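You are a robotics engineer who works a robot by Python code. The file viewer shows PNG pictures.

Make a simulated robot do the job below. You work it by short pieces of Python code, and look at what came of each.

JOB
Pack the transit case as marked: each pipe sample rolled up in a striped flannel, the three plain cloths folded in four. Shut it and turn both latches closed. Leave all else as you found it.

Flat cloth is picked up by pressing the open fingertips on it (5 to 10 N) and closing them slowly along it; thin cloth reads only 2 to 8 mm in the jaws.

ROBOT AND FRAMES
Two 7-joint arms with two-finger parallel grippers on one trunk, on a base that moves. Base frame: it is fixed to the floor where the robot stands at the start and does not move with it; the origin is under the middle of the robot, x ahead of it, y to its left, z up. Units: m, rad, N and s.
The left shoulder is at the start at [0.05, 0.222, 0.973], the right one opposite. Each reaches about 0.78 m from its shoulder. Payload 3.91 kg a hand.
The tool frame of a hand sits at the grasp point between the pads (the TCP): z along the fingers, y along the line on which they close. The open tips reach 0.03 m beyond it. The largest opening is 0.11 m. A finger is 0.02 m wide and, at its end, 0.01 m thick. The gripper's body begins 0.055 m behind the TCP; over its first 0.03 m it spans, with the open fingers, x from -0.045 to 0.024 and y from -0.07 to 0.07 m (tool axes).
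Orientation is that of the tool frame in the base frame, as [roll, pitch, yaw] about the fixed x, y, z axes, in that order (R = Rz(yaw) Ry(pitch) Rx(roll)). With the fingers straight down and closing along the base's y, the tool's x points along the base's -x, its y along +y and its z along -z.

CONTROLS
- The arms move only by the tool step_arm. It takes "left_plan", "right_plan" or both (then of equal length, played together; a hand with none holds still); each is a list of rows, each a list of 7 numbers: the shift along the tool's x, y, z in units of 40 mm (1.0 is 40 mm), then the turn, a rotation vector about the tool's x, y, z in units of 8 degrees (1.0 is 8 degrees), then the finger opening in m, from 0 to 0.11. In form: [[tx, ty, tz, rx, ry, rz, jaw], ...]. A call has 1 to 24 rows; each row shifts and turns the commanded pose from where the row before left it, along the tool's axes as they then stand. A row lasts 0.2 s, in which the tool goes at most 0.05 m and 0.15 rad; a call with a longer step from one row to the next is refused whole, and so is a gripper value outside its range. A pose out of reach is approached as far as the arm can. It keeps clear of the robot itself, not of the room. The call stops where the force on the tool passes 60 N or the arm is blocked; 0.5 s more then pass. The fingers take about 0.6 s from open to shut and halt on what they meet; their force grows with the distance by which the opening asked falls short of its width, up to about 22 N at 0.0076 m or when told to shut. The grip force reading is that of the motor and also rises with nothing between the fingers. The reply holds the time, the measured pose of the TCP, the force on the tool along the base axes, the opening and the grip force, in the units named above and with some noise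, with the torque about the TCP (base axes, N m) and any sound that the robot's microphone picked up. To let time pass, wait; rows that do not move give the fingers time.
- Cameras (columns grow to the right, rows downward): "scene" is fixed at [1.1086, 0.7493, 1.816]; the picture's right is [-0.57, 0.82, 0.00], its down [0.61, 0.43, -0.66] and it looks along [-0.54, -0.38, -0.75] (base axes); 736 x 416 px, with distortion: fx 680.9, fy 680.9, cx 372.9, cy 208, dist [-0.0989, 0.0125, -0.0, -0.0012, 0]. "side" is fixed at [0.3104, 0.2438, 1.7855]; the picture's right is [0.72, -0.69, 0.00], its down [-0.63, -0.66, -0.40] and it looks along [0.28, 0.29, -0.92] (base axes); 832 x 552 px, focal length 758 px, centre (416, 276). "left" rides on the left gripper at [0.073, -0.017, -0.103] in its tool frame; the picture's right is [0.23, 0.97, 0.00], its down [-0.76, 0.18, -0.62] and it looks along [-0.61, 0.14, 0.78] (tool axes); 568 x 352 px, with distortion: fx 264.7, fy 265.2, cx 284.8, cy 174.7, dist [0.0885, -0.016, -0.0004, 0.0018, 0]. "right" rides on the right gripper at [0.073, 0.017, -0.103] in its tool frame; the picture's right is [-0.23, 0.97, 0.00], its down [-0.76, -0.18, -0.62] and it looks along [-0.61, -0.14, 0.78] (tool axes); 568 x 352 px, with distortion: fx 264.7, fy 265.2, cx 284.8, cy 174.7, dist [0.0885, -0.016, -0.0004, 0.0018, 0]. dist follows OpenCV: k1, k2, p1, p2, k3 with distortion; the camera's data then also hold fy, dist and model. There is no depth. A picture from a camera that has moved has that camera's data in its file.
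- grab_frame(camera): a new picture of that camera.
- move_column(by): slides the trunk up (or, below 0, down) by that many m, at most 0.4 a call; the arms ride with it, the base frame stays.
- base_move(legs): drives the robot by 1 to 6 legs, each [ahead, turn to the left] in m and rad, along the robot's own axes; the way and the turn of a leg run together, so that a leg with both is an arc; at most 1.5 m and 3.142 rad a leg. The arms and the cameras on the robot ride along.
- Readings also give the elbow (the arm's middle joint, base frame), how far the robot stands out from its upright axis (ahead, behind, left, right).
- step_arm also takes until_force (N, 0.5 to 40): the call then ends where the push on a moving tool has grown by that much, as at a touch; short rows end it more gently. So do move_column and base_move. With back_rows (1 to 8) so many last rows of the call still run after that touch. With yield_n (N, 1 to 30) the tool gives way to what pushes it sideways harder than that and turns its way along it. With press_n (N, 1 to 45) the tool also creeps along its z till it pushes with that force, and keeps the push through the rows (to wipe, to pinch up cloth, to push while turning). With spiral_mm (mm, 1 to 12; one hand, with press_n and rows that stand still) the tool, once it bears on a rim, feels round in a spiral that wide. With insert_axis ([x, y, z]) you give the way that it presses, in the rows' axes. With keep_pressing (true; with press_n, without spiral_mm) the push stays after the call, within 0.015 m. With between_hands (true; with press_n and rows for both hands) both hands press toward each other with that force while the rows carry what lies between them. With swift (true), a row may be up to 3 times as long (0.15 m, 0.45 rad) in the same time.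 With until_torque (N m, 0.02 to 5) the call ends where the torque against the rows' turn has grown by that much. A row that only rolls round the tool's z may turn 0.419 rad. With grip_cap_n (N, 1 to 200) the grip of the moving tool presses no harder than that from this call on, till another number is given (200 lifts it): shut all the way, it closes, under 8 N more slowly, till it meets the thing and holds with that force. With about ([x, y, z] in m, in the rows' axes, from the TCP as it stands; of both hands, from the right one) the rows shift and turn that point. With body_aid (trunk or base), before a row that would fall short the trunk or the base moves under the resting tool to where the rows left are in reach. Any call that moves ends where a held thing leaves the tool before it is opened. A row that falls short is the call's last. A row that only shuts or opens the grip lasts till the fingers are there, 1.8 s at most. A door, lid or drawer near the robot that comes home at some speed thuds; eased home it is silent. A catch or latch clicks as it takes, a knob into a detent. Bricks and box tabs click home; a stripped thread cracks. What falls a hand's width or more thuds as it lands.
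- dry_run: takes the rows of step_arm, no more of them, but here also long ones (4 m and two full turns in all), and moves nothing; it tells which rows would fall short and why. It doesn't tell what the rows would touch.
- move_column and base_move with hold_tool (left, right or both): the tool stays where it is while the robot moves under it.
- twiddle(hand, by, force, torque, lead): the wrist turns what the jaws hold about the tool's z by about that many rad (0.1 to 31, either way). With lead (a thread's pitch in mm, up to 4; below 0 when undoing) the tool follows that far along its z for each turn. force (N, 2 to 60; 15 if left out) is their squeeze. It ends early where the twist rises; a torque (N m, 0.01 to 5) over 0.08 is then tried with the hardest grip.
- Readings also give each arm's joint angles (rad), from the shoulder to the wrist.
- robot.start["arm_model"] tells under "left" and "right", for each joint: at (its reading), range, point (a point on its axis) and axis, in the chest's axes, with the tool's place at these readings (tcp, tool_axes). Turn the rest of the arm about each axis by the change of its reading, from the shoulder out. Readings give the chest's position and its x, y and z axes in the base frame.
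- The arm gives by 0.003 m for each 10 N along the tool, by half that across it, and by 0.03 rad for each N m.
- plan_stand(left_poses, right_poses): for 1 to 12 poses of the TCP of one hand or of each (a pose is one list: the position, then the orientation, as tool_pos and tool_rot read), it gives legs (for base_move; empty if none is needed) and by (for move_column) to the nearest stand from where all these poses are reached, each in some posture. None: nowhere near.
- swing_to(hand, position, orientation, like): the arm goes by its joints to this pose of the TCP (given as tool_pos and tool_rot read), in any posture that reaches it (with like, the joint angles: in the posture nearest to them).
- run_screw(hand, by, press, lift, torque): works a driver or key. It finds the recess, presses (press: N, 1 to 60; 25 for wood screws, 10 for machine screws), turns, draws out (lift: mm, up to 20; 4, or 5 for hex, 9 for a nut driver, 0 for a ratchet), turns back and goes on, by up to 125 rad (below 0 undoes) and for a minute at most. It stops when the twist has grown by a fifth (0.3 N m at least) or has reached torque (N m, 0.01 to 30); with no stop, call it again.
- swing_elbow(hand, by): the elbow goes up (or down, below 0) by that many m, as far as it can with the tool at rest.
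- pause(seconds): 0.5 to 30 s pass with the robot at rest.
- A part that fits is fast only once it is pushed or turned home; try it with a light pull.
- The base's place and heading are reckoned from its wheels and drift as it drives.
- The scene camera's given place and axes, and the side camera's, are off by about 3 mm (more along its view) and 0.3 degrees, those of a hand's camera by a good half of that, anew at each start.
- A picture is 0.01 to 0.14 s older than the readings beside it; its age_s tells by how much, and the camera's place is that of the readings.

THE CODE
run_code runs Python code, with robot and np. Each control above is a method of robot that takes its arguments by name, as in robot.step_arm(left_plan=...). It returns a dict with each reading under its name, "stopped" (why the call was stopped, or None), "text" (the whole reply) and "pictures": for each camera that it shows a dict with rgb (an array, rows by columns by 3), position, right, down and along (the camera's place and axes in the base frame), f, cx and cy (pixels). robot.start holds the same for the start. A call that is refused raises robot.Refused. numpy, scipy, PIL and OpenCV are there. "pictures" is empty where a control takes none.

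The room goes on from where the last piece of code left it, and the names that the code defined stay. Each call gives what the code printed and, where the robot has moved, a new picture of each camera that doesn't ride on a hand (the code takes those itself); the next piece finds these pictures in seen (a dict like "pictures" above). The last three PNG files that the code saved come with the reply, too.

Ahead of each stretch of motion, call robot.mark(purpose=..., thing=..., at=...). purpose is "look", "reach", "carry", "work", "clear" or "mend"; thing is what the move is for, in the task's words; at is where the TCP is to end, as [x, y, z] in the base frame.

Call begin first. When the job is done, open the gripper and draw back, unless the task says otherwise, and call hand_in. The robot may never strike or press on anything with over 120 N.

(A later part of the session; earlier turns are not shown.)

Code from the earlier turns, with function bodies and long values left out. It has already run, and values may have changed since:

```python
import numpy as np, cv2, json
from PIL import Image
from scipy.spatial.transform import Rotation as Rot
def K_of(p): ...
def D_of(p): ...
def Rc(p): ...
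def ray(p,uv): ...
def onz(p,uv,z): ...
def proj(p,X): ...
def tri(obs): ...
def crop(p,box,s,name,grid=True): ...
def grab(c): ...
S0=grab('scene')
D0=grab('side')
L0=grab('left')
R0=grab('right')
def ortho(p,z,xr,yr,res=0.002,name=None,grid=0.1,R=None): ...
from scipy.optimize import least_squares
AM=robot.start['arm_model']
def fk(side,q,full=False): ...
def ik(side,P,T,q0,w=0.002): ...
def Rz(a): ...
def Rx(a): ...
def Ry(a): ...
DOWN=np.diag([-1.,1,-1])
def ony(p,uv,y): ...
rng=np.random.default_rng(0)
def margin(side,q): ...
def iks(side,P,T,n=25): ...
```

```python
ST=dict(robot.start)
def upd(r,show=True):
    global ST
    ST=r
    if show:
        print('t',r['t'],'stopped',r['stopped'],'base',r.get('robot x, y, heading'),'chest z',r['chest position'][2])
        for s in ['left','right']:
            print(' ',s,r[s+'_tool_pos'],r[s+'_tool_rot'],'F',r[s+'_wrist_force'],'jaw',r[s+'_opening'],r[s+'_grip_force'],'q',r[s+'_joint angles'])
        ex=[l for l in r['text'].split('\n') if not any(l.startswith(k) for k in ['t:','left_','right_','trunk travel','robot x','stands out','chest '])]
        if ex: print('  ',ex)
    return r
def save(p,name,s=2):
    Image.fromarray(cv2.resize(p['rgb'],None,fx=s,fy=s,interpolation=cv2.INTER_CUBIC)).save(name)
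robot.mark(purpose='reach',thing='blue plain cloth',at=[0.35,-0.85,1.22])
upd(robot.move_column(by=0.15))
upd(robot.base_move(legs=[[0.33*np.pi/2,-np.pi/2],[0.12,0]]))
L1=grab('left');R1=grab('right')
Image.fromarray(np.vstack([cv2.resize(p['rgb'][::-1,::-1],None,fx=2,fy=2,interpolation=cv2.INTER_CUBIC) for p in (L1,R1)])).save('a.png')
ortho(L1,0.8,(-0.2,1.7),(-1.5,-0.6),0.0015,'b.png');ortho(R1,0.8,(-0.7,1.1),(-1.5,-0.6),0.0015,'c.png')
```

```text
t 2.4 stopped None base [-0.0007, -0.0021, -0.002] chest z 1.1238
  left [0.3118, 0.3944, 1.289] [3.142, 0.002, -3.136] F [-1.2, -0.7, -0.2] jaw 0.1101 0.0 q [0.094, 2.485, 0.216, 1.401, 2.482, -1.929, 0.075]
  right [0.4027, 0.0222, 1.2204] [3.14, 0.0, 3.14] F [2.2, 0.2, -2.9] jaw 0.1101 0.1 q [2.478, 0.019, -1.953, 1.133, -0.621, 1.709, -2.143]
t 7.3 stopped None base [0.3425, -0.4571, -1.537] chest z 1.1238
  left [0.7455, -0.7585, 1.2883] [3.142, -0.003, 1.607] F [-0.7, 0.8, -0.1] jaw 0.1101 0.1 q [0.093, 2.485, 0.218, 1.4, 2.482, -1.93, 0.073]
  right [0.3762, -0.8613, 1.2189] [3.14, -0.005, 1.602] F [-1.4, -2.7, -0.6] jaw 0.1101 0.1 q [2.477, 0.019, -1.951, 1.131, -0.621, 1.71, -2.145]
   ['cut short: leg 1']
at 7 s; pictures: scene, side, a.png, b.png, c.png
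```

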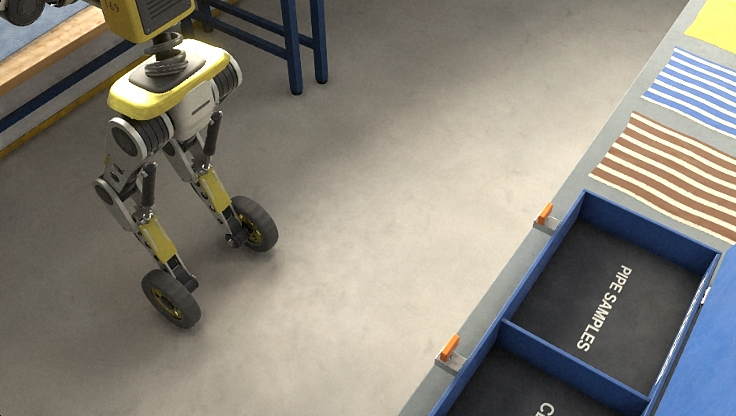

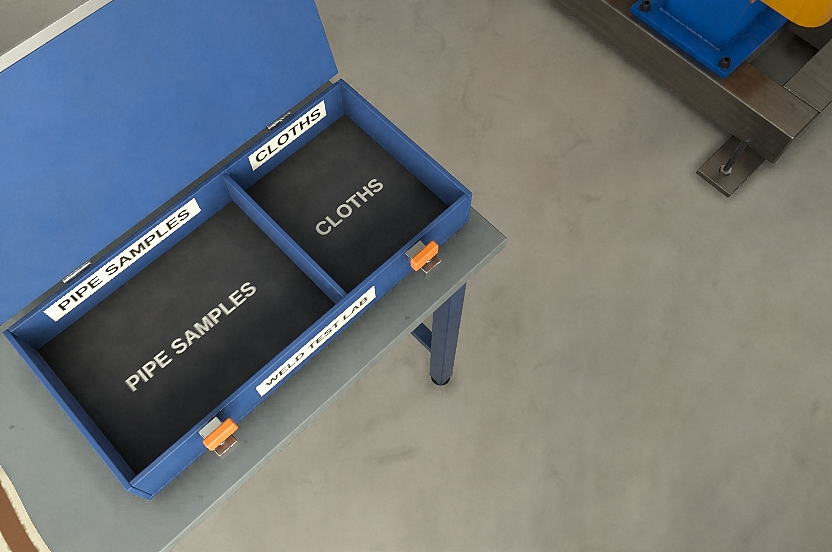

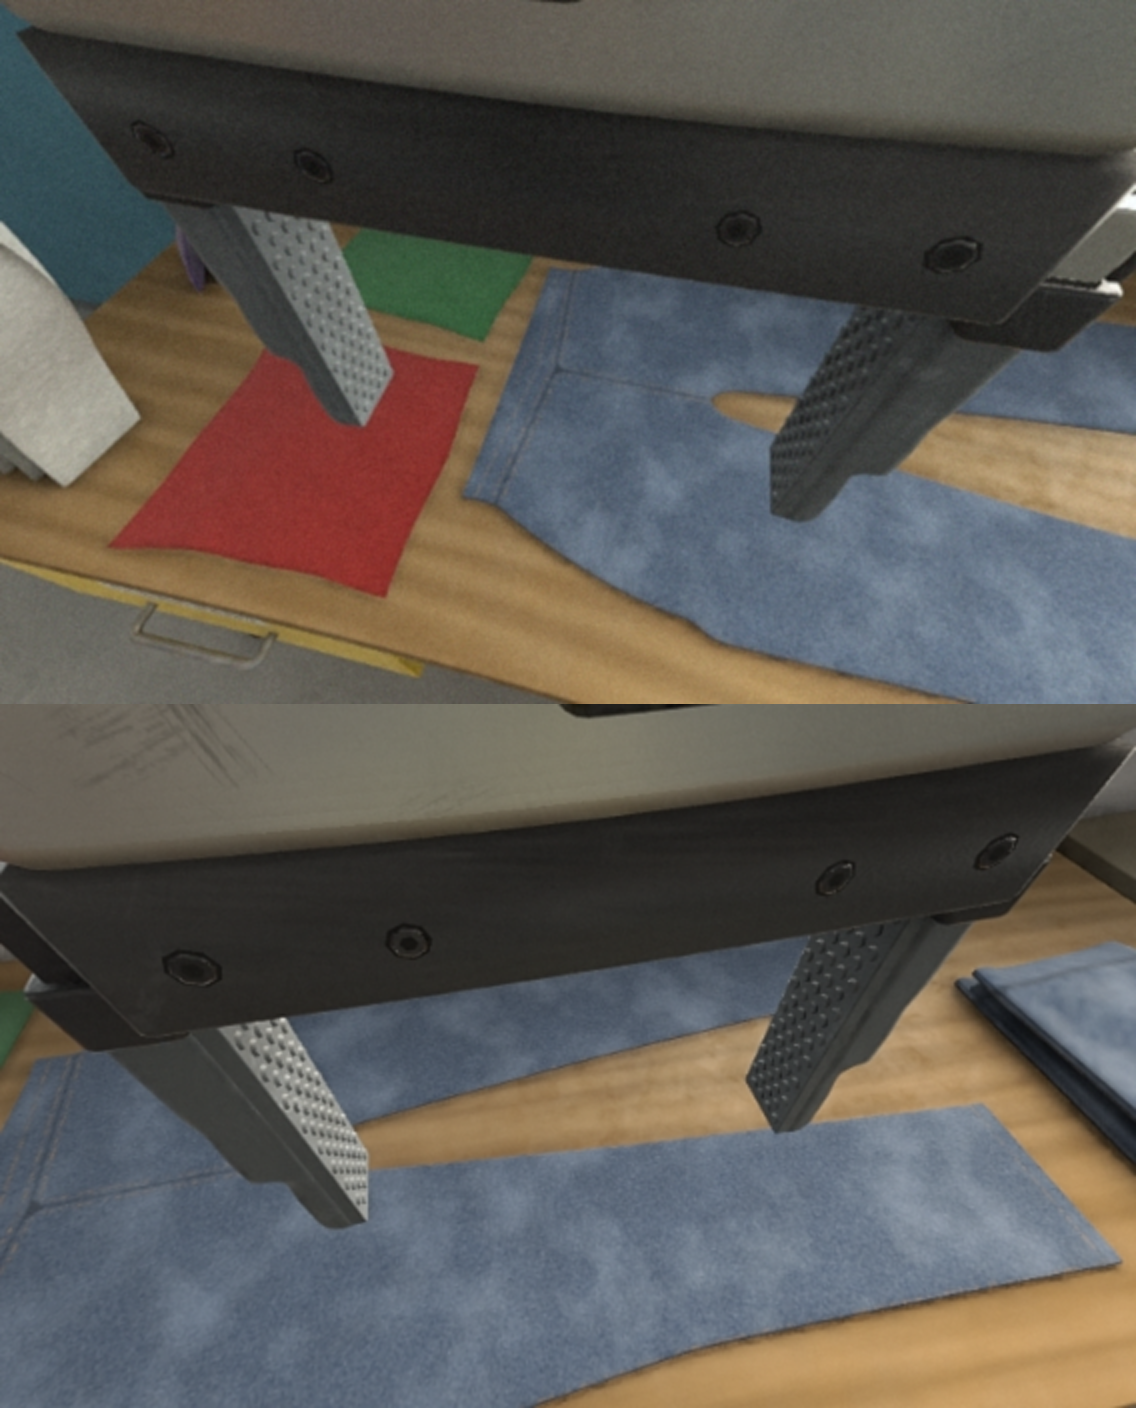

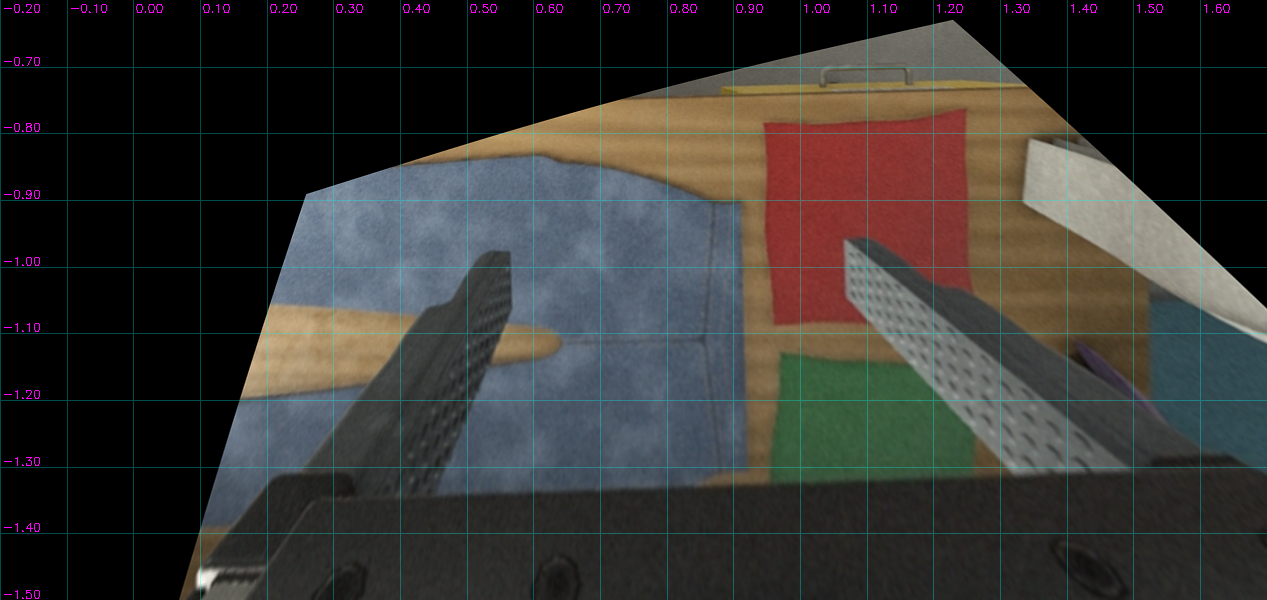

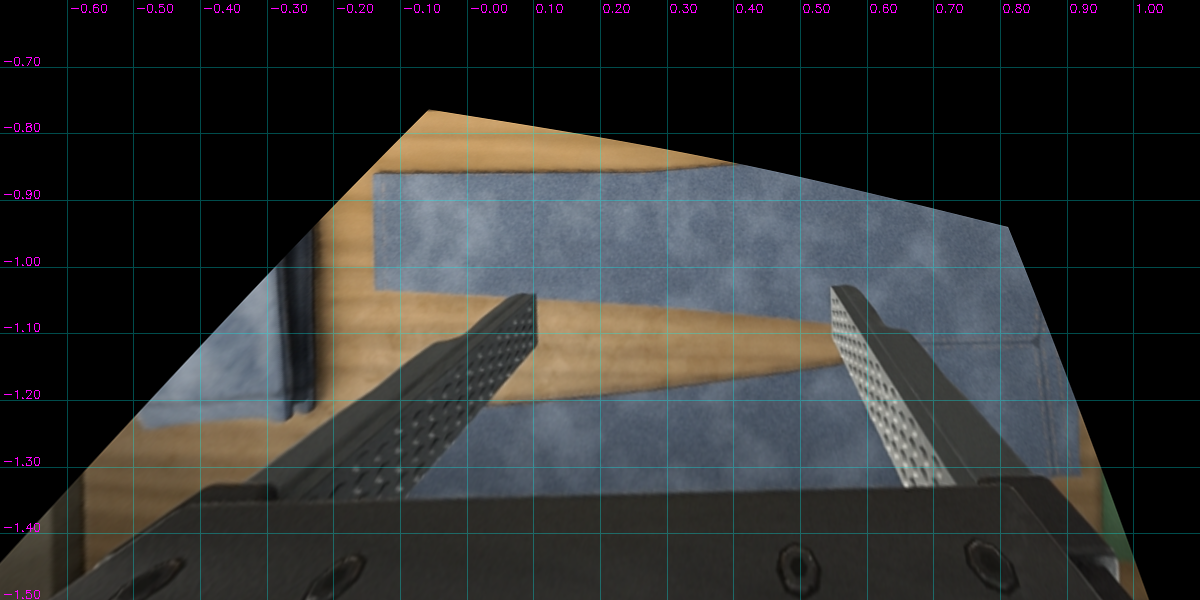

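```python
print([onz(S0,(u,0),0).round(2) for u in (340,450,550,680)])
def both(name='a.png'):
    L=grab('left');R=grab('right')
    Image.fromarray(np.vstack([cv2.resize(p['rgb'][::-1,::-1],None,fx=2,fy=2,interpolation=cv2.INTER_CUBIC) for p in (L,R)])).save(name)
    return L,R
robot.mark(purpose='reach',thing='yellow plain cloth',at=[-0.77,0.6,1.22])
upd(robot.base_move(legs=[[-0.3,-np.pi+1.537],[0.85,0],[0.45*0.6,-0.6]]))
L2,R2=both()
ortho(R2,0.8,(-2.2,0.0),(0.0,1.4),0.002,'b.png')
```

```text
[array([-1.25, -1.11,  0.  ]), array([-1.57, -0.66,  0.  ]), array([-1.87, -0.25,  0.  ]), array([-2.29,  0.29,  0.  ])]
t 17.7 stopped None base [-0.5823, -0.2012, 2.569] chest z 1.1238
  left [-1.0573, -0.3647, 1.2889] [3.142, 0.002, -0.569] F [1.3, 0.4, 1.2] jaw 0.1101 0.1 q [0.093, 2.484, 0.218, 1.401, 2.48, -1.93, 0.075]
  right [-0.932, -0.0025, 1.2201] [3.14, 0.0, -0.573] F [0.7, 3.5, -0.3] jaw 0.1101 0.0 q [2.477, 0.019, -1.95, 1.131, -0.625, 1.71, -2.142]
   ['cut short: leg 1']
at 18 s; pictures: scene, side, a.png, b.png
```

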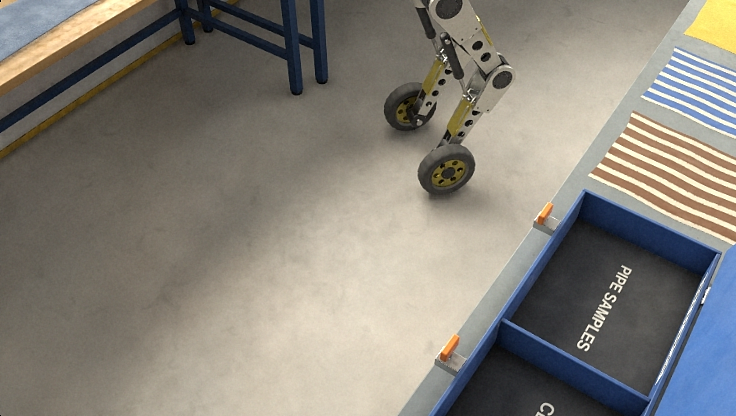

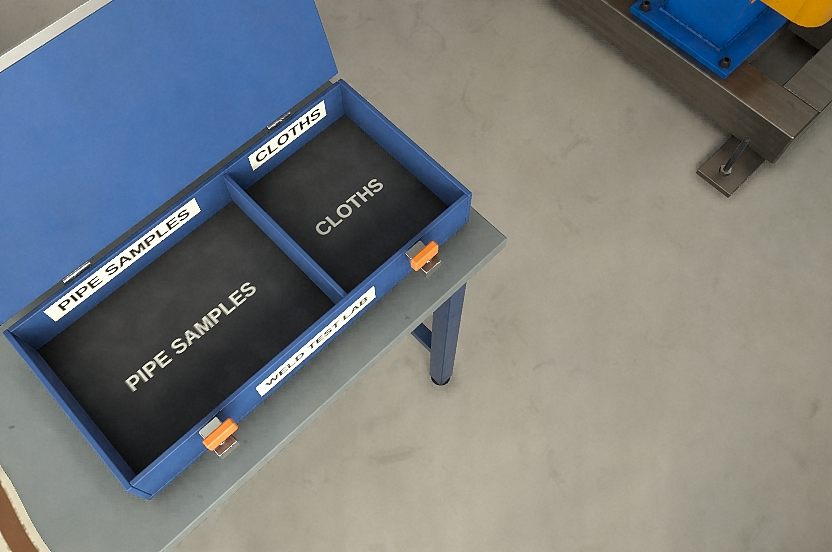

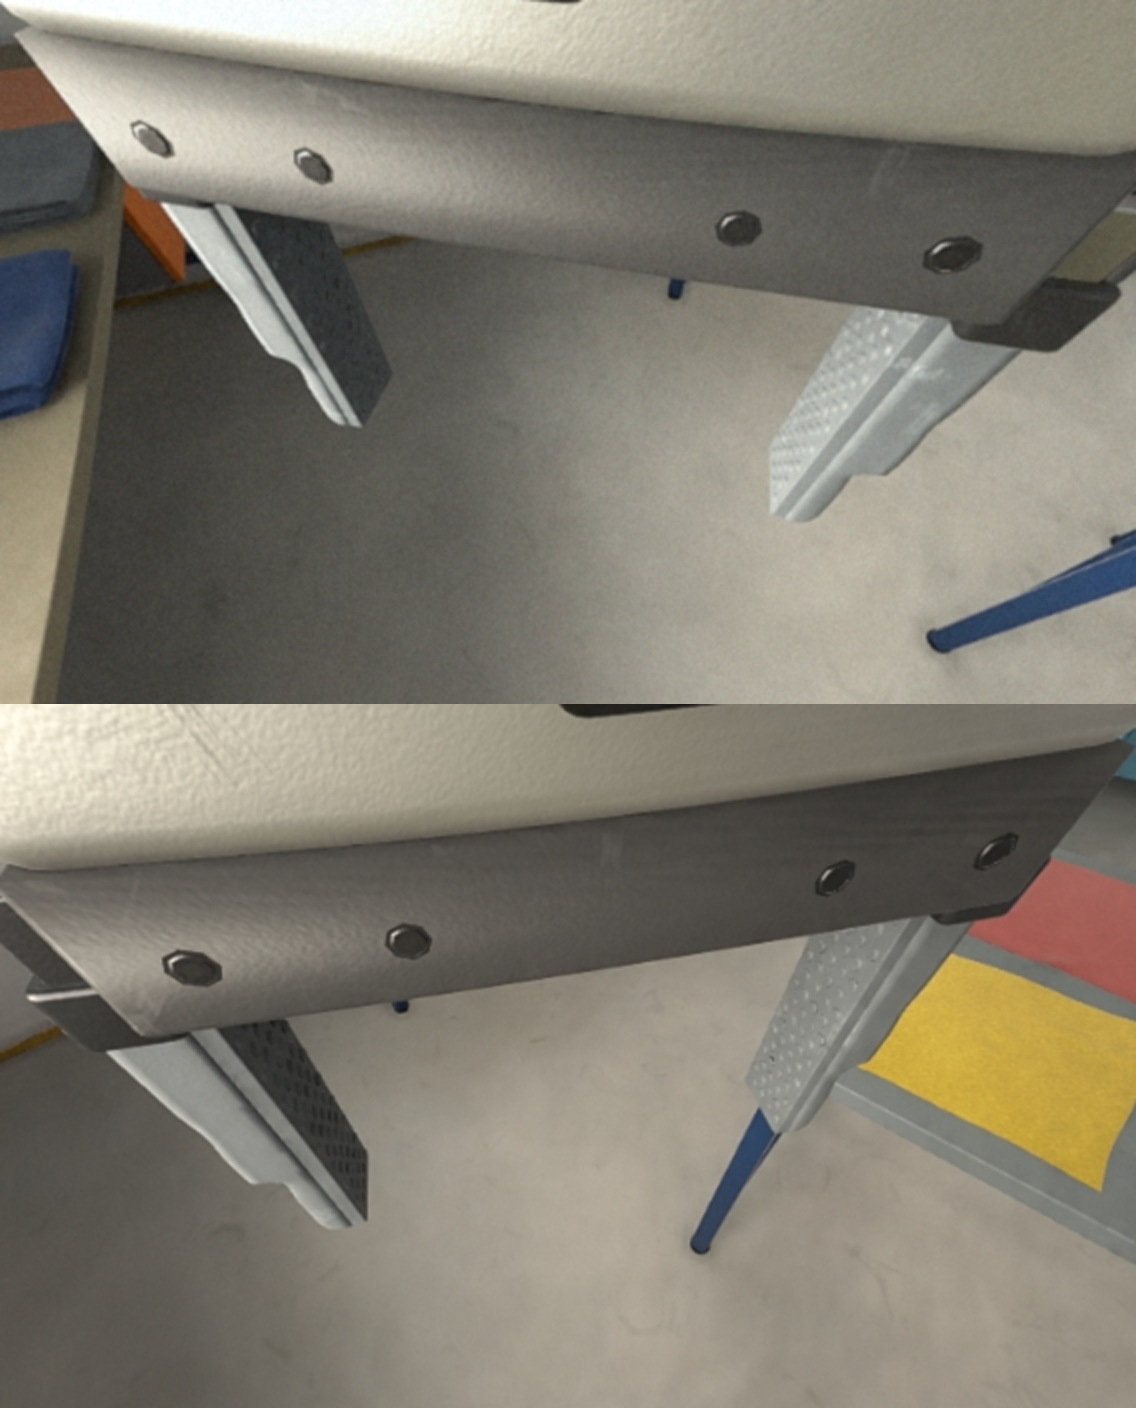

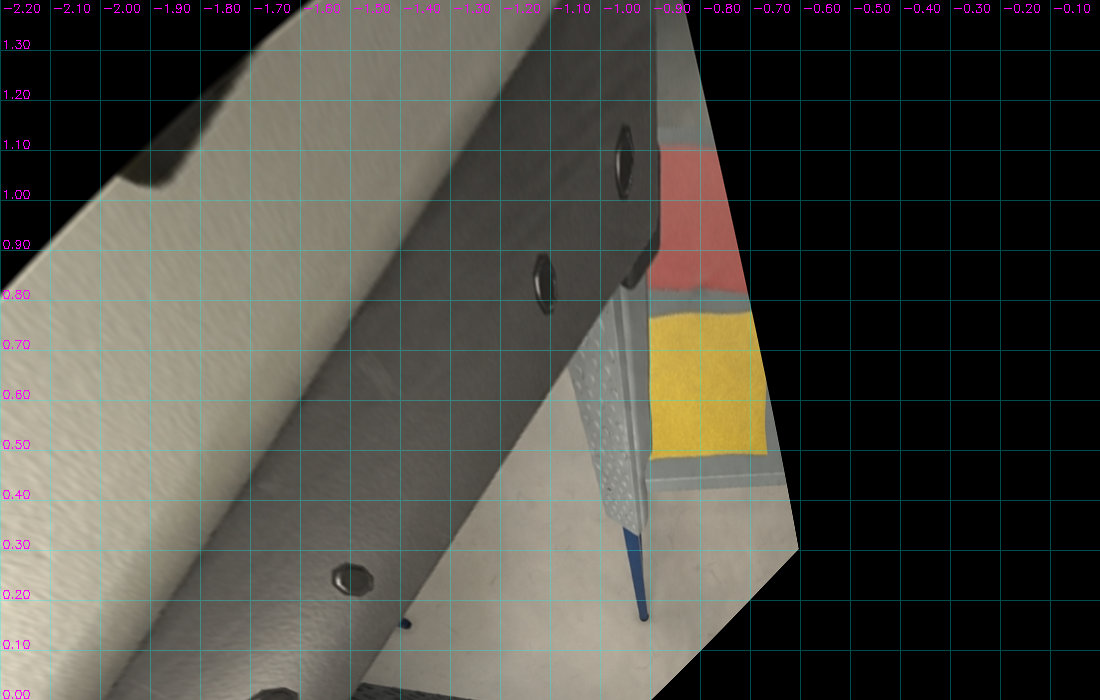

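```python
upd(robot.base_move(legs=[[0.42*0.95,-0.95]]))
L3,R3=both()
ortho(R3,0.8,(-1.4,0.4),(0.3,1.4),0.0015,'b.png');ortho(L3,0.8,(-1.8,0.0),(0.3,1.4),0.0015,'c.png')
```

```text
t 20.6 stopped None base [-0.7781, 0.1319, 1.64] chest z 1.1238
  left [-1.1936, 0.4166, 1.2889] [3.142, 0.002, -1.496] F [0.7, 0.0, -0.9] jaw 0.1101 0.0 q [0.093, 2.482, 0.22, 1.401, 2.48, -1.93, 0.075]
  right [-0.8285, 0.5336, 1.2206] [3.14, 0.0, -1.499] F [3.6, 4.6, -1.3] jaw 0.1101 0.1 q [2.477, 0.021, -1.948, 1.133, -0.625, 1.71, -2.142]
at 21 s; pictures: scene, side, a.png, b.png, c.png
```

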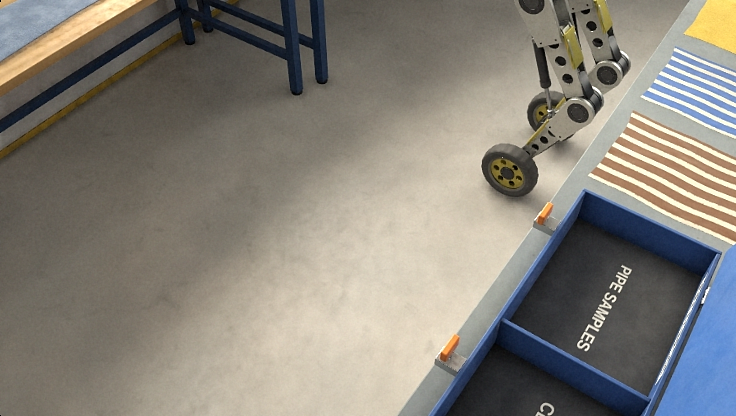

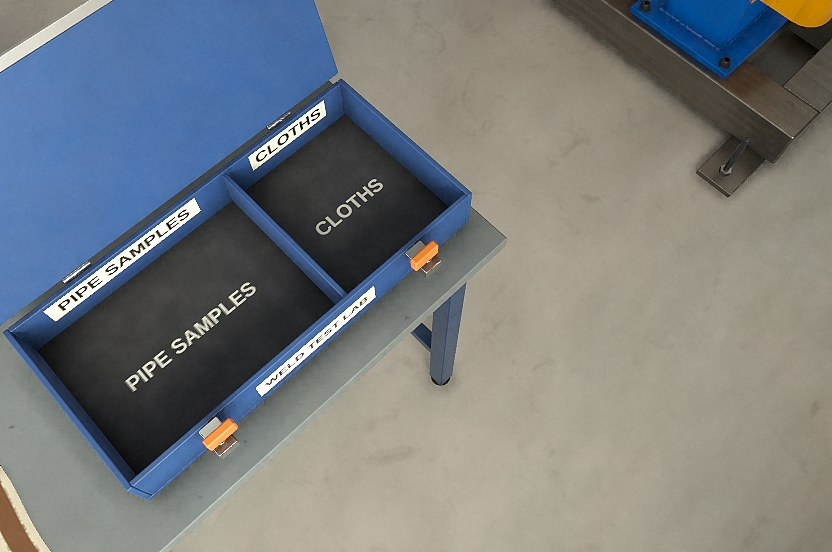

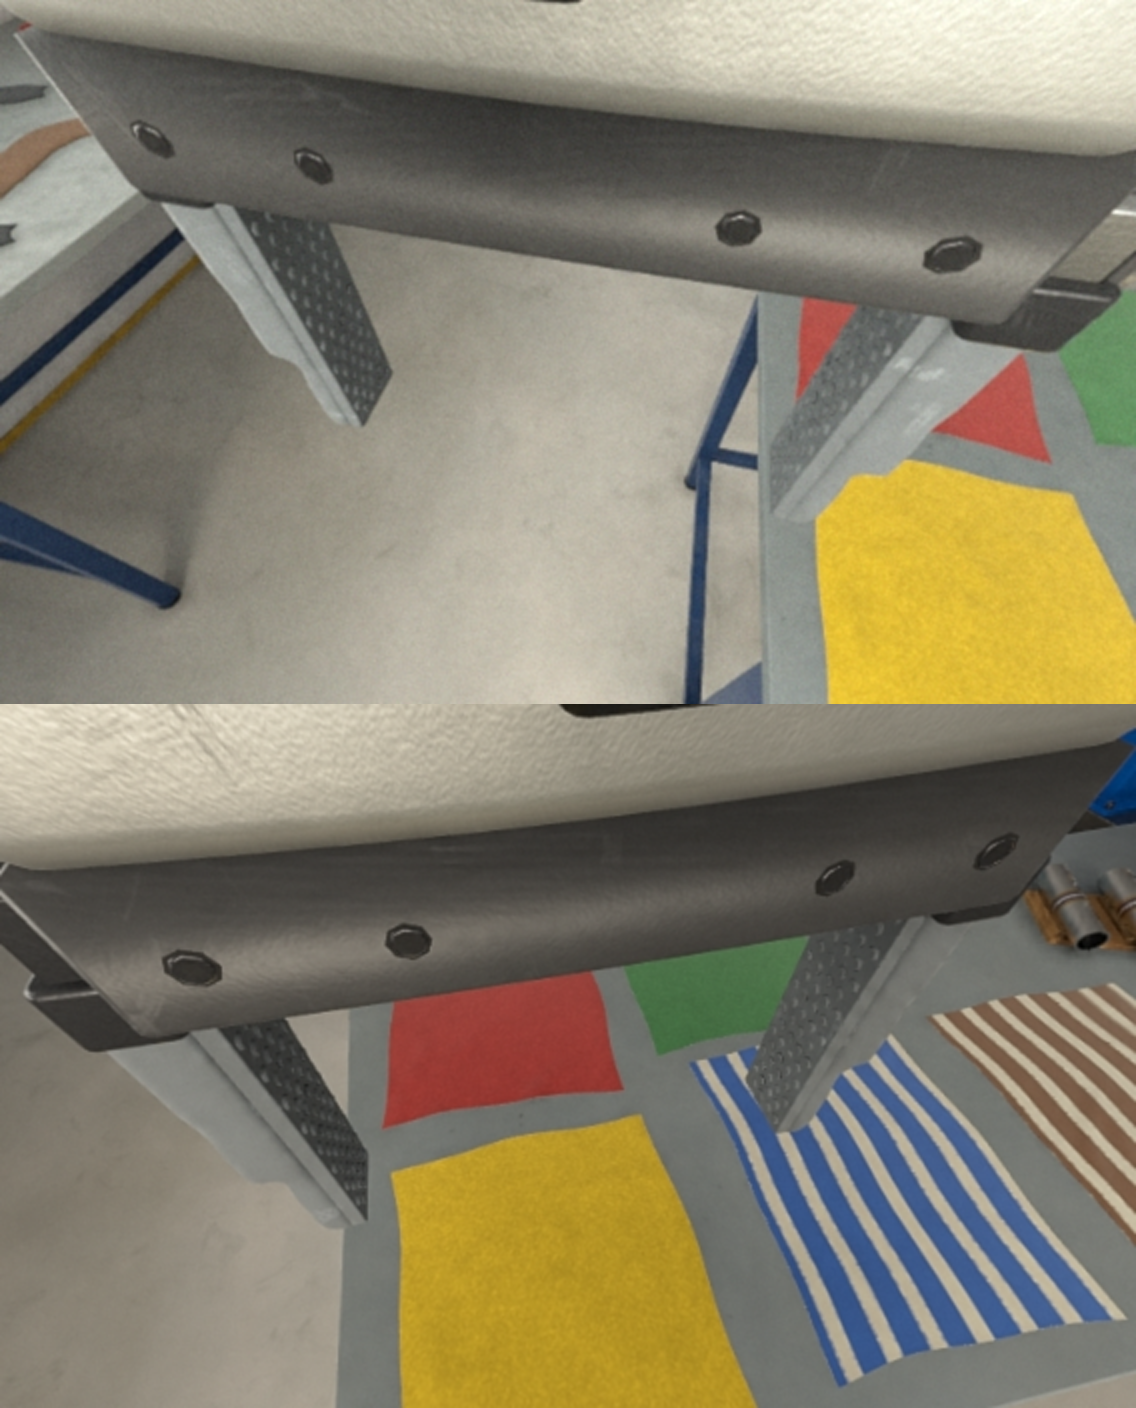

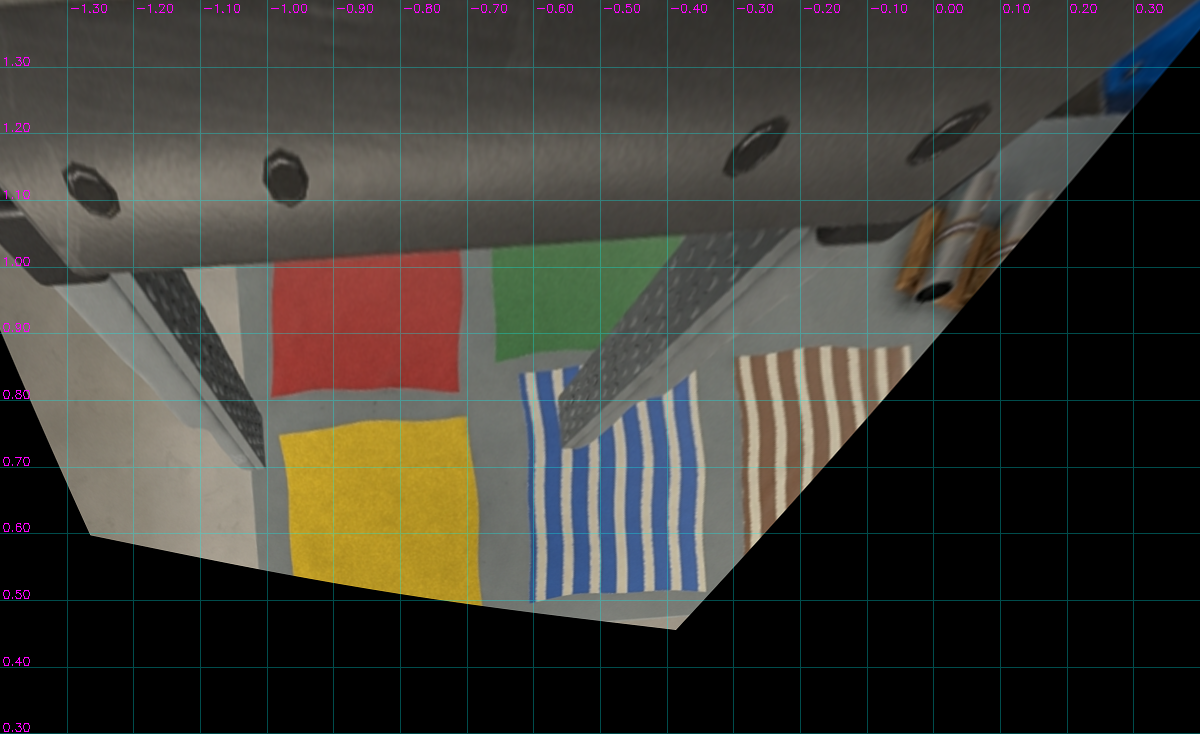

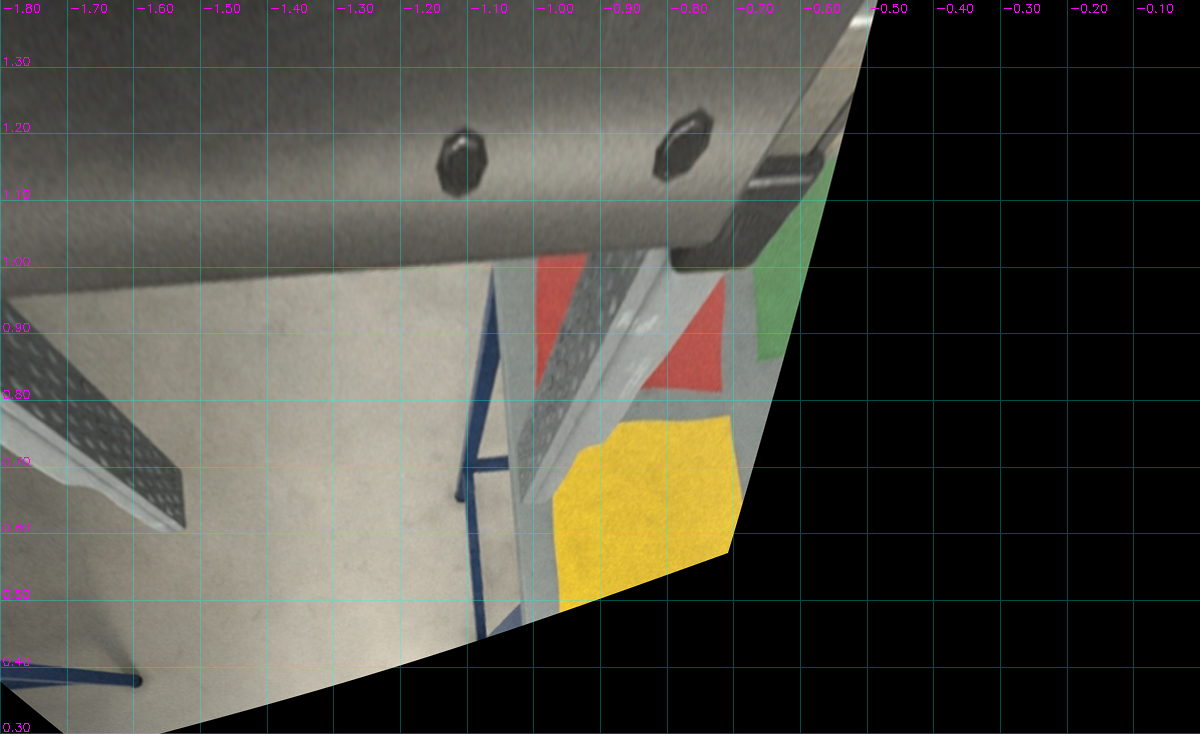

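```python
def base(st=None):
    b=(st or ST)['robot x, y, heading']; return np.array([b[0],b[1],0.]),Rz(b[2])
def r2w(P,st=None):
    o,R=base(st); return np.array(P,float)@R.T+o
def w2r(P,st=None):
    o,R=base(st); return (np.array(P,float)-o)@R
def localcam(p,st=None):
    o,R=base(st); q=dict(p)
    q['position']=(np.array(p['position'])-o)@R
    for k in('right','down','along'): q[k]=np.array(p[k])@R
    return q
def top(p,z,xr,yr,res=0.001,name=None,grid=0.05):
    # top view in robot frame: up = ahead; columns labelled with -y (to the right)
    return ortho(p,z,(-yr[1],-yr[0]),xr,res,name,grid,R=lambda P:np.c_[P[:,1],-P[:,0],P[:,2]])
print(ST['chest position'],ST['chest axes'])
r3=localcam(R3);l3=localcam(L3)
top(r3,0.8,(0.25,1.0),(-0.9,0.3),0.001,'a.png')
def flip(uv): # from the 2x flipped display to raw pixels
    return (567-(uv[0]-.5)/2,351-((uv[1]%704)-.5)/2)
print('yellow far right',tri([(r3,flip((640,1115))),(l3,flip((1073,494)))]))
print('red near right',tri([(r3,flip((624,1090))),(l3,flip((1051,463)))]))
print('green near left',tri([(r3,flip((659,1054))),(l3,flip((1097,443)))]))
print('bench leg',w2r(onz(R2,flip((700,1247)),0)),'rear leg',onz(l3,flip((692,485)),0),'other bench leg',onz(l3,flip((172,598)),0))
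crop(R3,(0,230,110,330),9,'b.png')
```

```text
[-0.7777, 0.1339, 1.1238] [[-0.0715, 0.9974, 0.0004], [-0.9974, -0.0715, -0.0003], [-0.0003, -0.0004, 1.0]]
yellow far right (array([ 0.6416, -0.1234,  0.7926]), [array([0.3, 0.7]), array([-0.1, -0.7])])
red near right (array([ 0.6828, -0.1172,  0.7876]), [array([0.1, 0.4]), array([-0. , -0.5])])
green near left (array([ 0.7292, -0.1795,  0.7842]), [array([0.1, 0.2]), array([-0. , -0.3])])
bench leg [0.3839 0.1551 0.    ] rear leg [0.9512 0.1806 0.    ] other bench leg [0.39   1.3643 0.    ]
at 21 s; pictures: a.png, b.png
```

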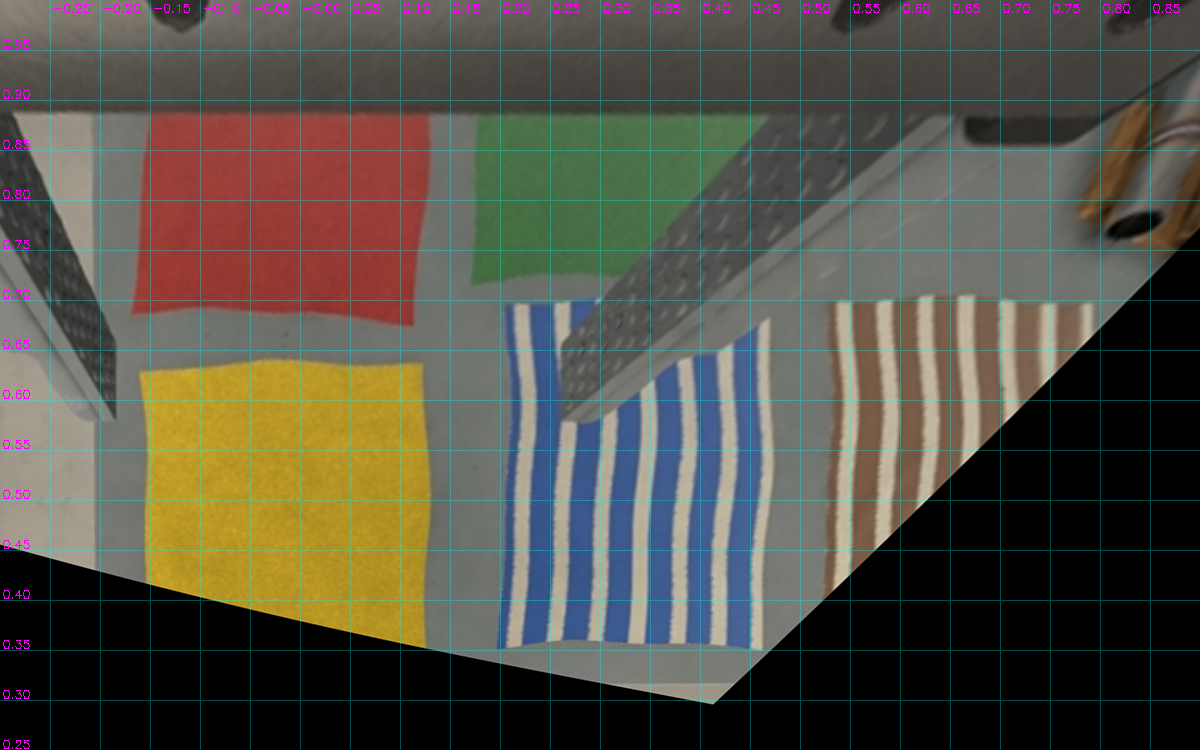

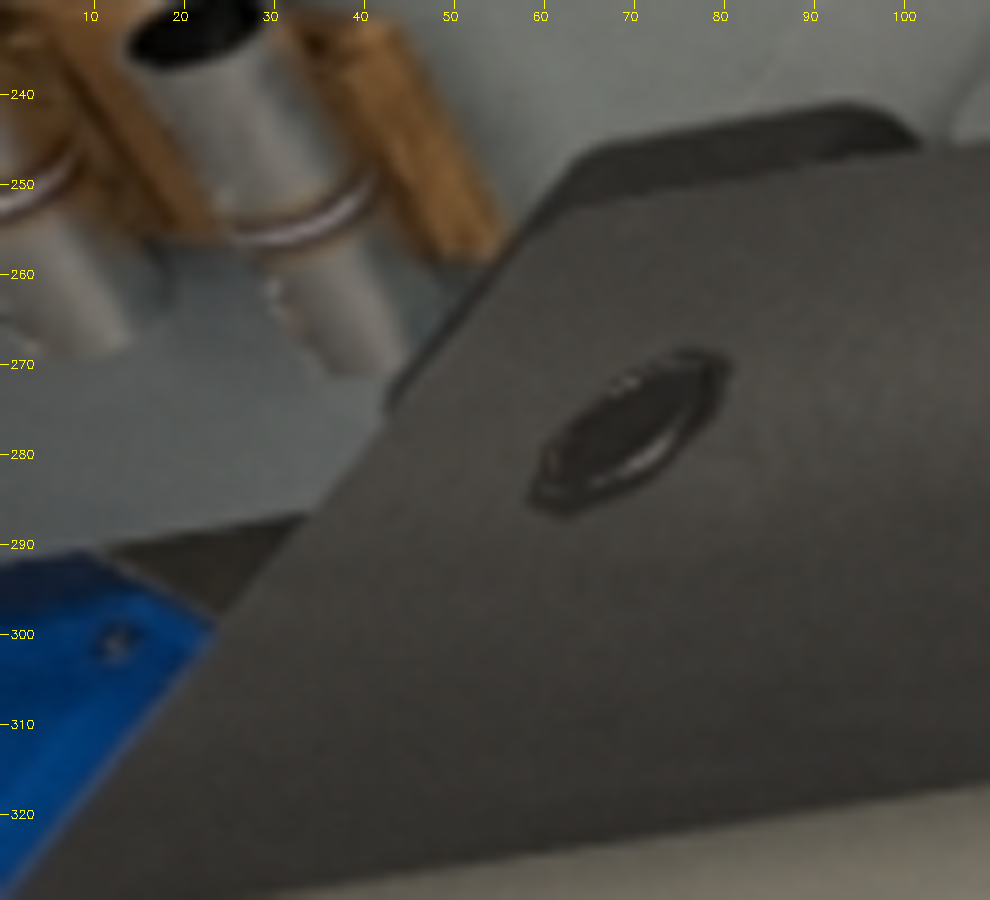

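```python
def ori(yaw=0,tilt=0,roll=0):
    return Rz(np.radians(yaw))@Ry(-np.radians(tilt))@Rx(np.radians(roll))@DOWN
QN=np.array([1.5,0.75,-1.83,1.84,1.45,-1.29,1.12])
def feas(side,G,T,zc,q0=QN,tip=0.03):
    P=np.array(G,float)-tip*T[:,2]-np.array([0,0,zc])
    return ik(side,P,T,q0,w=0.0005)
for zc in [1.12,1.18,1.24]:
    print('zc',zc)
    for side,y in [('left',0.21),('right',0.0)]:
        for x in [0.34,0.38,0.43,0.48,0.52]:
            best=None;q=QN
            for t in range(0,65,5):
                q,e=feas(side,[x,y,0.81],ori(0,-t),zc,q)
                if e<0.002: best=(t,q.round(2))
            print('  ',side,x,best)
        for x,t in [(0.30,20),(0.30,30),(0.26,20),(0.6,30),(0.55,30)]:
            q,e=feas(side,[x,y,0.8],ori(0,t),zc); print('     pick',x,t,round(e,3),q.round(2))
```

```text
zc 1.12
   left 0.34 (60, array([ 1.36,  0.49, -1.93,  1.1 ,  2.2 , -1.96,  0.6 ]))
   left 0.38 (60, array([ 1.46,  0.26, -2.34,  0.77,  2.49, -1.96,  0.33]))
   left 0.43 (50, array([ 1.44,  0.2 , -2.23,  0.56,  2.34, -1.96,  0.27]))
   left 0.48 (40, array([ 1.39,  0.03, -2.49,  0.16,  2.52, -1.96,  0.07]))
   left 0.52 (25, array([ 1.42,  0.25, -1.74,  0.56,  1.8 , -1.76,  0.31]))
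     pick 0.3 20 0.021 [ 1.89  0.88 -2.52  2.46  0.78 -1.04  1.8 ]
     pick 0.3 30 0.039 [ 1.75  0.86 -2.52  2.46  0.46 -1.14  1.98]
     pick 0.26 20 0.049 [ 1.84  0.85 -2.52  2.46  0.81 -1.04  1.82]
     pick 0.6 30 0.0 [ 1.46  0.68 -1.84  1.48  1.03 -0.91  1.06]
     pick 0.55 30 0.0 [ 1.45  0.8  -1.84  1.73  0.91 -0.99  1.2 ]
   right 0.34 (60, array([ 1.27, -0.08, -1.82,  0.67,  2.29, -1.96,  0.8 ]))
   right 0.38 (50, array([ 1.27, -0.1 , -1.65,  0.6 ,  2.02, -1.95,  0.77]))
   right 0.43 (40, array([ 1.32, -0.23, -1.66,  0.33,  1.9 , -1.92,  0.6 ]))
   right 0.48 (25, array([ 1.38, -0.16, -1.66,  0.47,  1.8 , -1.73,  0.64]))
   right 0.52 (15, array([ 1.41, -0.18, -1.66,  0.44,  1.71, -1.61,  0.62]))
     pick 0.3 20 0.0 [ 1.33  0.21 -1.83  2.19  0.89 -1.62  2.04]
     pick 0.3 30 0.0 [ 1.25  0.16 -1.88  2.23  0.66 -1.78  2.11]
     pick 0.26 20 0.0 [ 1.27  0.15 -1.85  2.27  0.85 -1.72  2.16]
     pick 0.6 30 0.0 [ 1.46  0.1  -1.85  1.17  1.04 -1.06  1.31]
     pick 0.55 30 0.0 [ 1.45  0.18 -1.84  1.44  0.94 -1.17  1.48]
zc 1.18
   left 0.34 (60, array([ 1.2 ,  0.4 , -1.86,  0.88,  2.07, -1.95,  0.49]))
   left 0.38 (60, array([ 1.29,  0.11, -2.52,  0.45,  2.59, -1.96,  0.17]))
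   left 0.43 (45, array([ 1.25,  0.22, -1.82,  0.51,  1.92, -1.9 ,  0.29]))
   left 0.48 (35, array([ 1.26,  0.05, -1.79,  0.14,  1.82, -1.83,  0.09]))
   left 0.52 (25, array([ 1.29,  0.05, -1.75,  0.14,  1.76, -1.7 ,  0.09]))
     pick 0.3 20 0.0 [ 1.16  1.08 -1.98  2.41  0.47 -1.24  1.62]
     pick 0.3 30 0.0 [ 1.05  1.09 -2.02  2.45  0.12 -1.29  1.74]
     pick 0.26 20 0.012 [ 1.53  0.89 -2.52  2.46  0.36 -1.16  1.99]
     pick 0.6 30 0.0 [ 1.35  0.62 -1.87  1.37  0.95 -0.8   1.1 ]
     pick 0.55 30 0.0 [ 1.32  0.74 -1.86  1.62  0.79 -0.89  1.25]
   right 0.34 (55, array([ 1.12, -0.13, -1.66,  0.55,  1.97, -1.92,  0.73]))
   right 0.38 (45, array([ 1.18, -0.13, -1.67,  0.53,  1.9 , -1.83,  0.69]))
   right 0.43 (35, array([ 1.23, -0.23, -1.68,  0.32,  1.81, -1.77,  0.57]))
   right 0.48 (20, array([ 1.29, -0.14, -1.69,  0.53,  1.71, -1.57,  0.66]))
   right 0.52 (10, array([ 1.31, -0.14, -1.7 ,  0.53,  1.63, -1.44,  0.67]))
     pick 0.3 20 0.0 [ 1.17  0.22 -1.9   2.08  0.7  -1.56  1.99]
     pick 0.3 30 0.0 [ 1.11  0.18 -1.97  2.11  0.47 -1.69  2.07]
     pick 0.26 20 0.0 [ 1.11  0.18 -1.93  2.16  0.65 -1.66  2.09]
     pick 0.6 30 0.0 [ 1.34  0.05 -1.9   1.04  0.98 -0.96  1.32]
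     pick 0.55 30 0.0 [ 1.33  0.14 -1.88  1.32  0.84 -1.08  1.5 ]
zc 1.24
   left 0.34 (60, array([ 1.05,  0.21, -1.87,  0.5 ,  1.98, -1.94,  0.28]))
   left 0.38 (50, array([ 1.11,  0.23, -1.84,  0.52,  1.93, -1.84,  0.29]))
   left 0.43 (40, array([ 1.15,  0.15, -1.81,  0.36,  1.85, -1.76,  0.2 ]))
   left 0.48 (25, array([ 1.21,  0.27, -1.77,  0.6 ,  1.77, -1.53,  0.32]))
   left 0.52 (20, array([ 1.19,  0.05, -1.75,  0.14,  1.74, -1.51,  0.09]))
     pick 0.3 20 0.0 [ 1.01  1.01 -1.99  2.24  0.33 -1.14  1.66]
     pick 0.3 30 0.0 [ 0.92  1.01 -2.04  2.26 -0.   -1.2   1.81]
     pick 0.26 20 0.0 [ 0.95  1.03 -2.04  2.32  0.19 -1.2   1.74]
     pick 0.6 30 0.0 [ 1.23  0.54 -1.89  1.2   0.89 -0.69  1.12]
     pick 0.55 30 0.0 [ 1.19  0.67 -1.86  1.46  0.7  -0.78  1.29]
   right 0.34 (50, array([ 1.02, -0.25, -1.68,  0.28,  1.84, -1.82,  0.55]))
   right 0.38 (40, array([ 1.09, -0.21, -1.68,  0.37,  1.79, -1.71,  0.58]))
   right 0.43 (30, array([ 1.12, -0.32, -1.69,  0.14,  1.72, -1.62,  0.46]))
   right 0.48 (15, array([ 1.19, -0.16, -1.72,  0.49,  1.63, -1.41,  0.65]))
   right 0.52 (5, array([ 1.21, -0.15, -1.73,  0.5 ,  1.54, -1.28,  0.68]))
     pick 0.3 20 0.0 [ 1.04  0.22 -1.96  1.93  0.56 -1.47  1.96]
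     pick 0.3 30 0.0 [ 1.    0.18 -2.04  1.95  0.34 -1.57  2.06]
     pick 0.26 20 0.0 [ 0.98  0.19 -1.99  2.    0.49 -1.56  2.04]
     pick 0.6 30 0.0 [ 1.22 -0.04 -1.96  0.83  0.96 -0.83  1.29]
     pick 0.55 30 0.0 [ 1.21  0.08 -1.93  1.15  0.77 -0.96  1.5 ]
at 21 s; pictures: none, as the robot has not moved
```

```python
def eul(T): return Rot.from_matrix(T).as_euler('xyz').tolist()
def pose_w(side,st=None):
    st=st or ST; return np.array(st[side+'_tool_pos']),Rot.from_euler('xyz',st[side+'_tool_rot']).as_matrix()
def pose_r(side,st=None):
    P,T=pose_w(side,st); o,R=base(st); return (P-o)@R,R.T@T
def zc(): return ST['chest position'][2]
def swing(side,P,T,like=None):
    o,R=base()
    if like is None:
        like,e=ik(side,np.array(P)-[0,0,zc()],T,QN,w=0.0005); print('like',like.round(2),round(e,4))
    return upd(robot.swing_to(hand=side,position=r2w(P).tolist(),orientation=eul(R@T),like=list(map(float,like))))
def tcp(G,T,tip=0.03): return np.array(G,float)-tip*T[:,2]
robot.mark(purpose='reach',thing='yellow plain cloth',at=r2w([0.36,0.0,0.93]).tolist())
upd(robot.base_move(legs=[[0.05,0]]),False)
upd(robot.move_column(by=0.04))
T=ori(0,20)
swing('right',tcp([0.30,-0.10,0.90],T),T)
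swing('left',tcp([0.30,0.125,0.90],T),T)
L4,R4=both()
l4,r4=localcam(L4),localcam(R4)
Image.fromarray(np.hstack([top(p,0.795,(0.2,0.75),(-0.25,0.3),0.001) for p in (l4,r4)])).save('b.png')
```

```text
t 23.0 stopped None base [-0.7804, 0.1833, 1.642] chest z 1.1641
  left [-1.197, 0.468, 1.3283] [3.142, 0.002, -1.496] F [2.1, -0.8, -0.6] jaw 0.1101 0.1 q [0.093, 2.48, 0.22, 1.403, 2.478, -1.929, 0.077]
  right [-0.8312, 0.5849, 1.2598] [3.14, 0.0, -1.501] F [1.9, 2.3, -0.9] jaw 0.1101 0.2 q [2.475, 0.023, -1.948, 1.136, -0.627, 1.709, -2.14]
like [ 1.71  0.52 -1.97  2.46  1.09 -1.42  2.01] 0.0092
t 28.3 stopped None base [-0.7804, 0.1833, 1.642] chest z 1.1643
  left [-1.1968, 0.4679, 1.3288] [3.142, 0.002, -1.496] F [0.9, 0.6, 0.3] jaw 0.1101 0.1 q [0.093, 2.48, 0.22, 1.403, 2.478, -1.929, 0.077]
  right [-0.7017, 0.48, 0.9281] [-3.14, 0.349, -1.498] F [0.8, 2.2, -0.7] jaw 0.1101 0.1 q [1.67, 0.557, -1.941, 2.508, 1.038, -1.461, 2.019]
like [ 2.16  0.35 -2.38  2.46  1.18 -0.95  2.13] 0.0191
Traceback (most recent call last):
  File "code13", line 19, in <module>
    swing('left',tcp([0.30,0.125,0.90],T),T)
    ~~~~~^^^^^^^^^^^^^^^^^^^^^^^^^^^^^^^^^^^
  File "code13", line 12, in swing
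    return upd(robot.swing_to(hand=side,position=r2w(P).tolist(),orientation=eul(R@T),like=list(map(float,like))))
               ~~~~~~~~~~~~~~^^^^^^^^^^^^^^^^^^^^^^^^^^^^^^^^^^^^^^^^^^^^^^^^^^^^^^^^^^^^^^^^^^^^^^^^^^^^^^^^^^^^
Refused: it found no way there; nothing moved
at 28 s; pictures: scene, side
```

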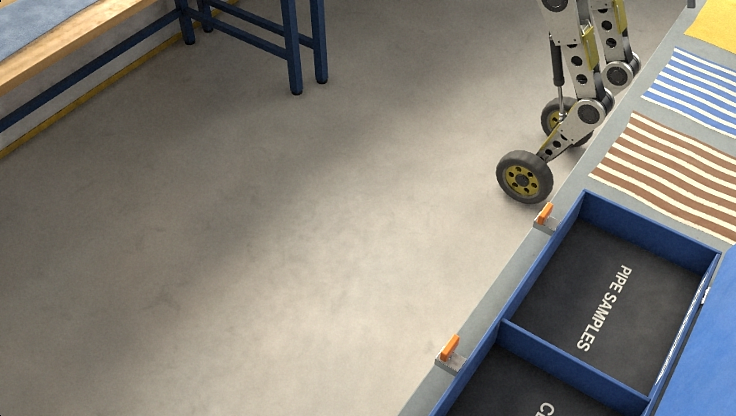

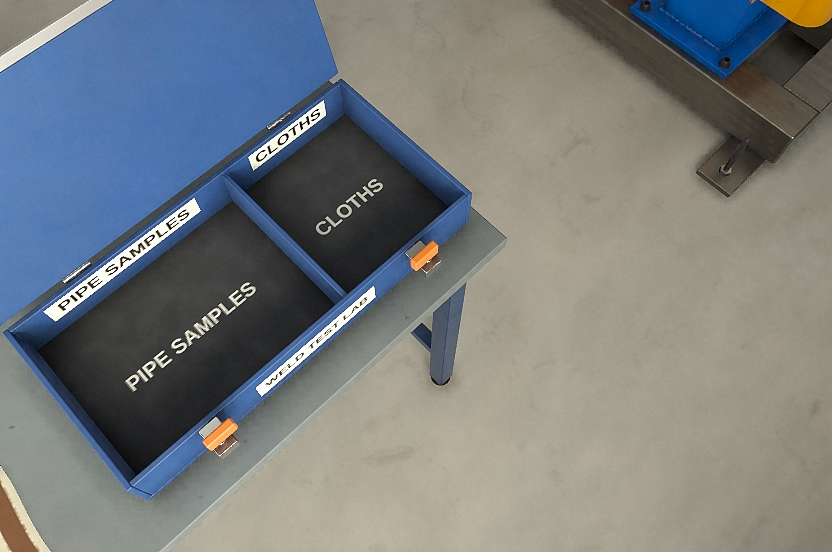

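```python
T=ori(0,5)
P=tcp([0.32,0.125,0.89],T)
q,e=ik('left',P-[0,0,zc()],T,QN,w=0.0005);print(q.round(2),e)
if e<0.002:
    swing('left',P,T,q)
L4,R4=both()
l4,r4=localcam(L4),localcam(R4)
Image.fromarray(np.hstack([top(p,0.795,(0.2,0.75),(-0.25,0.3),0.001) for p in (l4,r4)])).save('b.png')
```

```text
[ 1.57  0.74 -1.79  2.31  1.33 -1.41  1.59] 1.4977362022086447e-06
t 32.3 stopped None base [-0.7804, 0.1833, 1.642] chest z 1.1634
  left [-0.927, 0.4912, 0.9202] [-3.14, 0.087, -1.503] F [-0.3, -0.2, 1.0] jaw 0.1101 0.3 q [1.534, 0.745, -1.752, 2.309, 1.323, -1.435, 1.585]
  right [-0.7015, 0.4798, 0.928] [-3.14, 0.349, -1.498] F [1.9, 1.6, -1.3] jaw 0.1101 0.1 q [1.672, 0.559, -1.939, 2.51, 1.042, -1.461, 2.019]
at 32 s; pictures: scene, side, a.png, b.png
```

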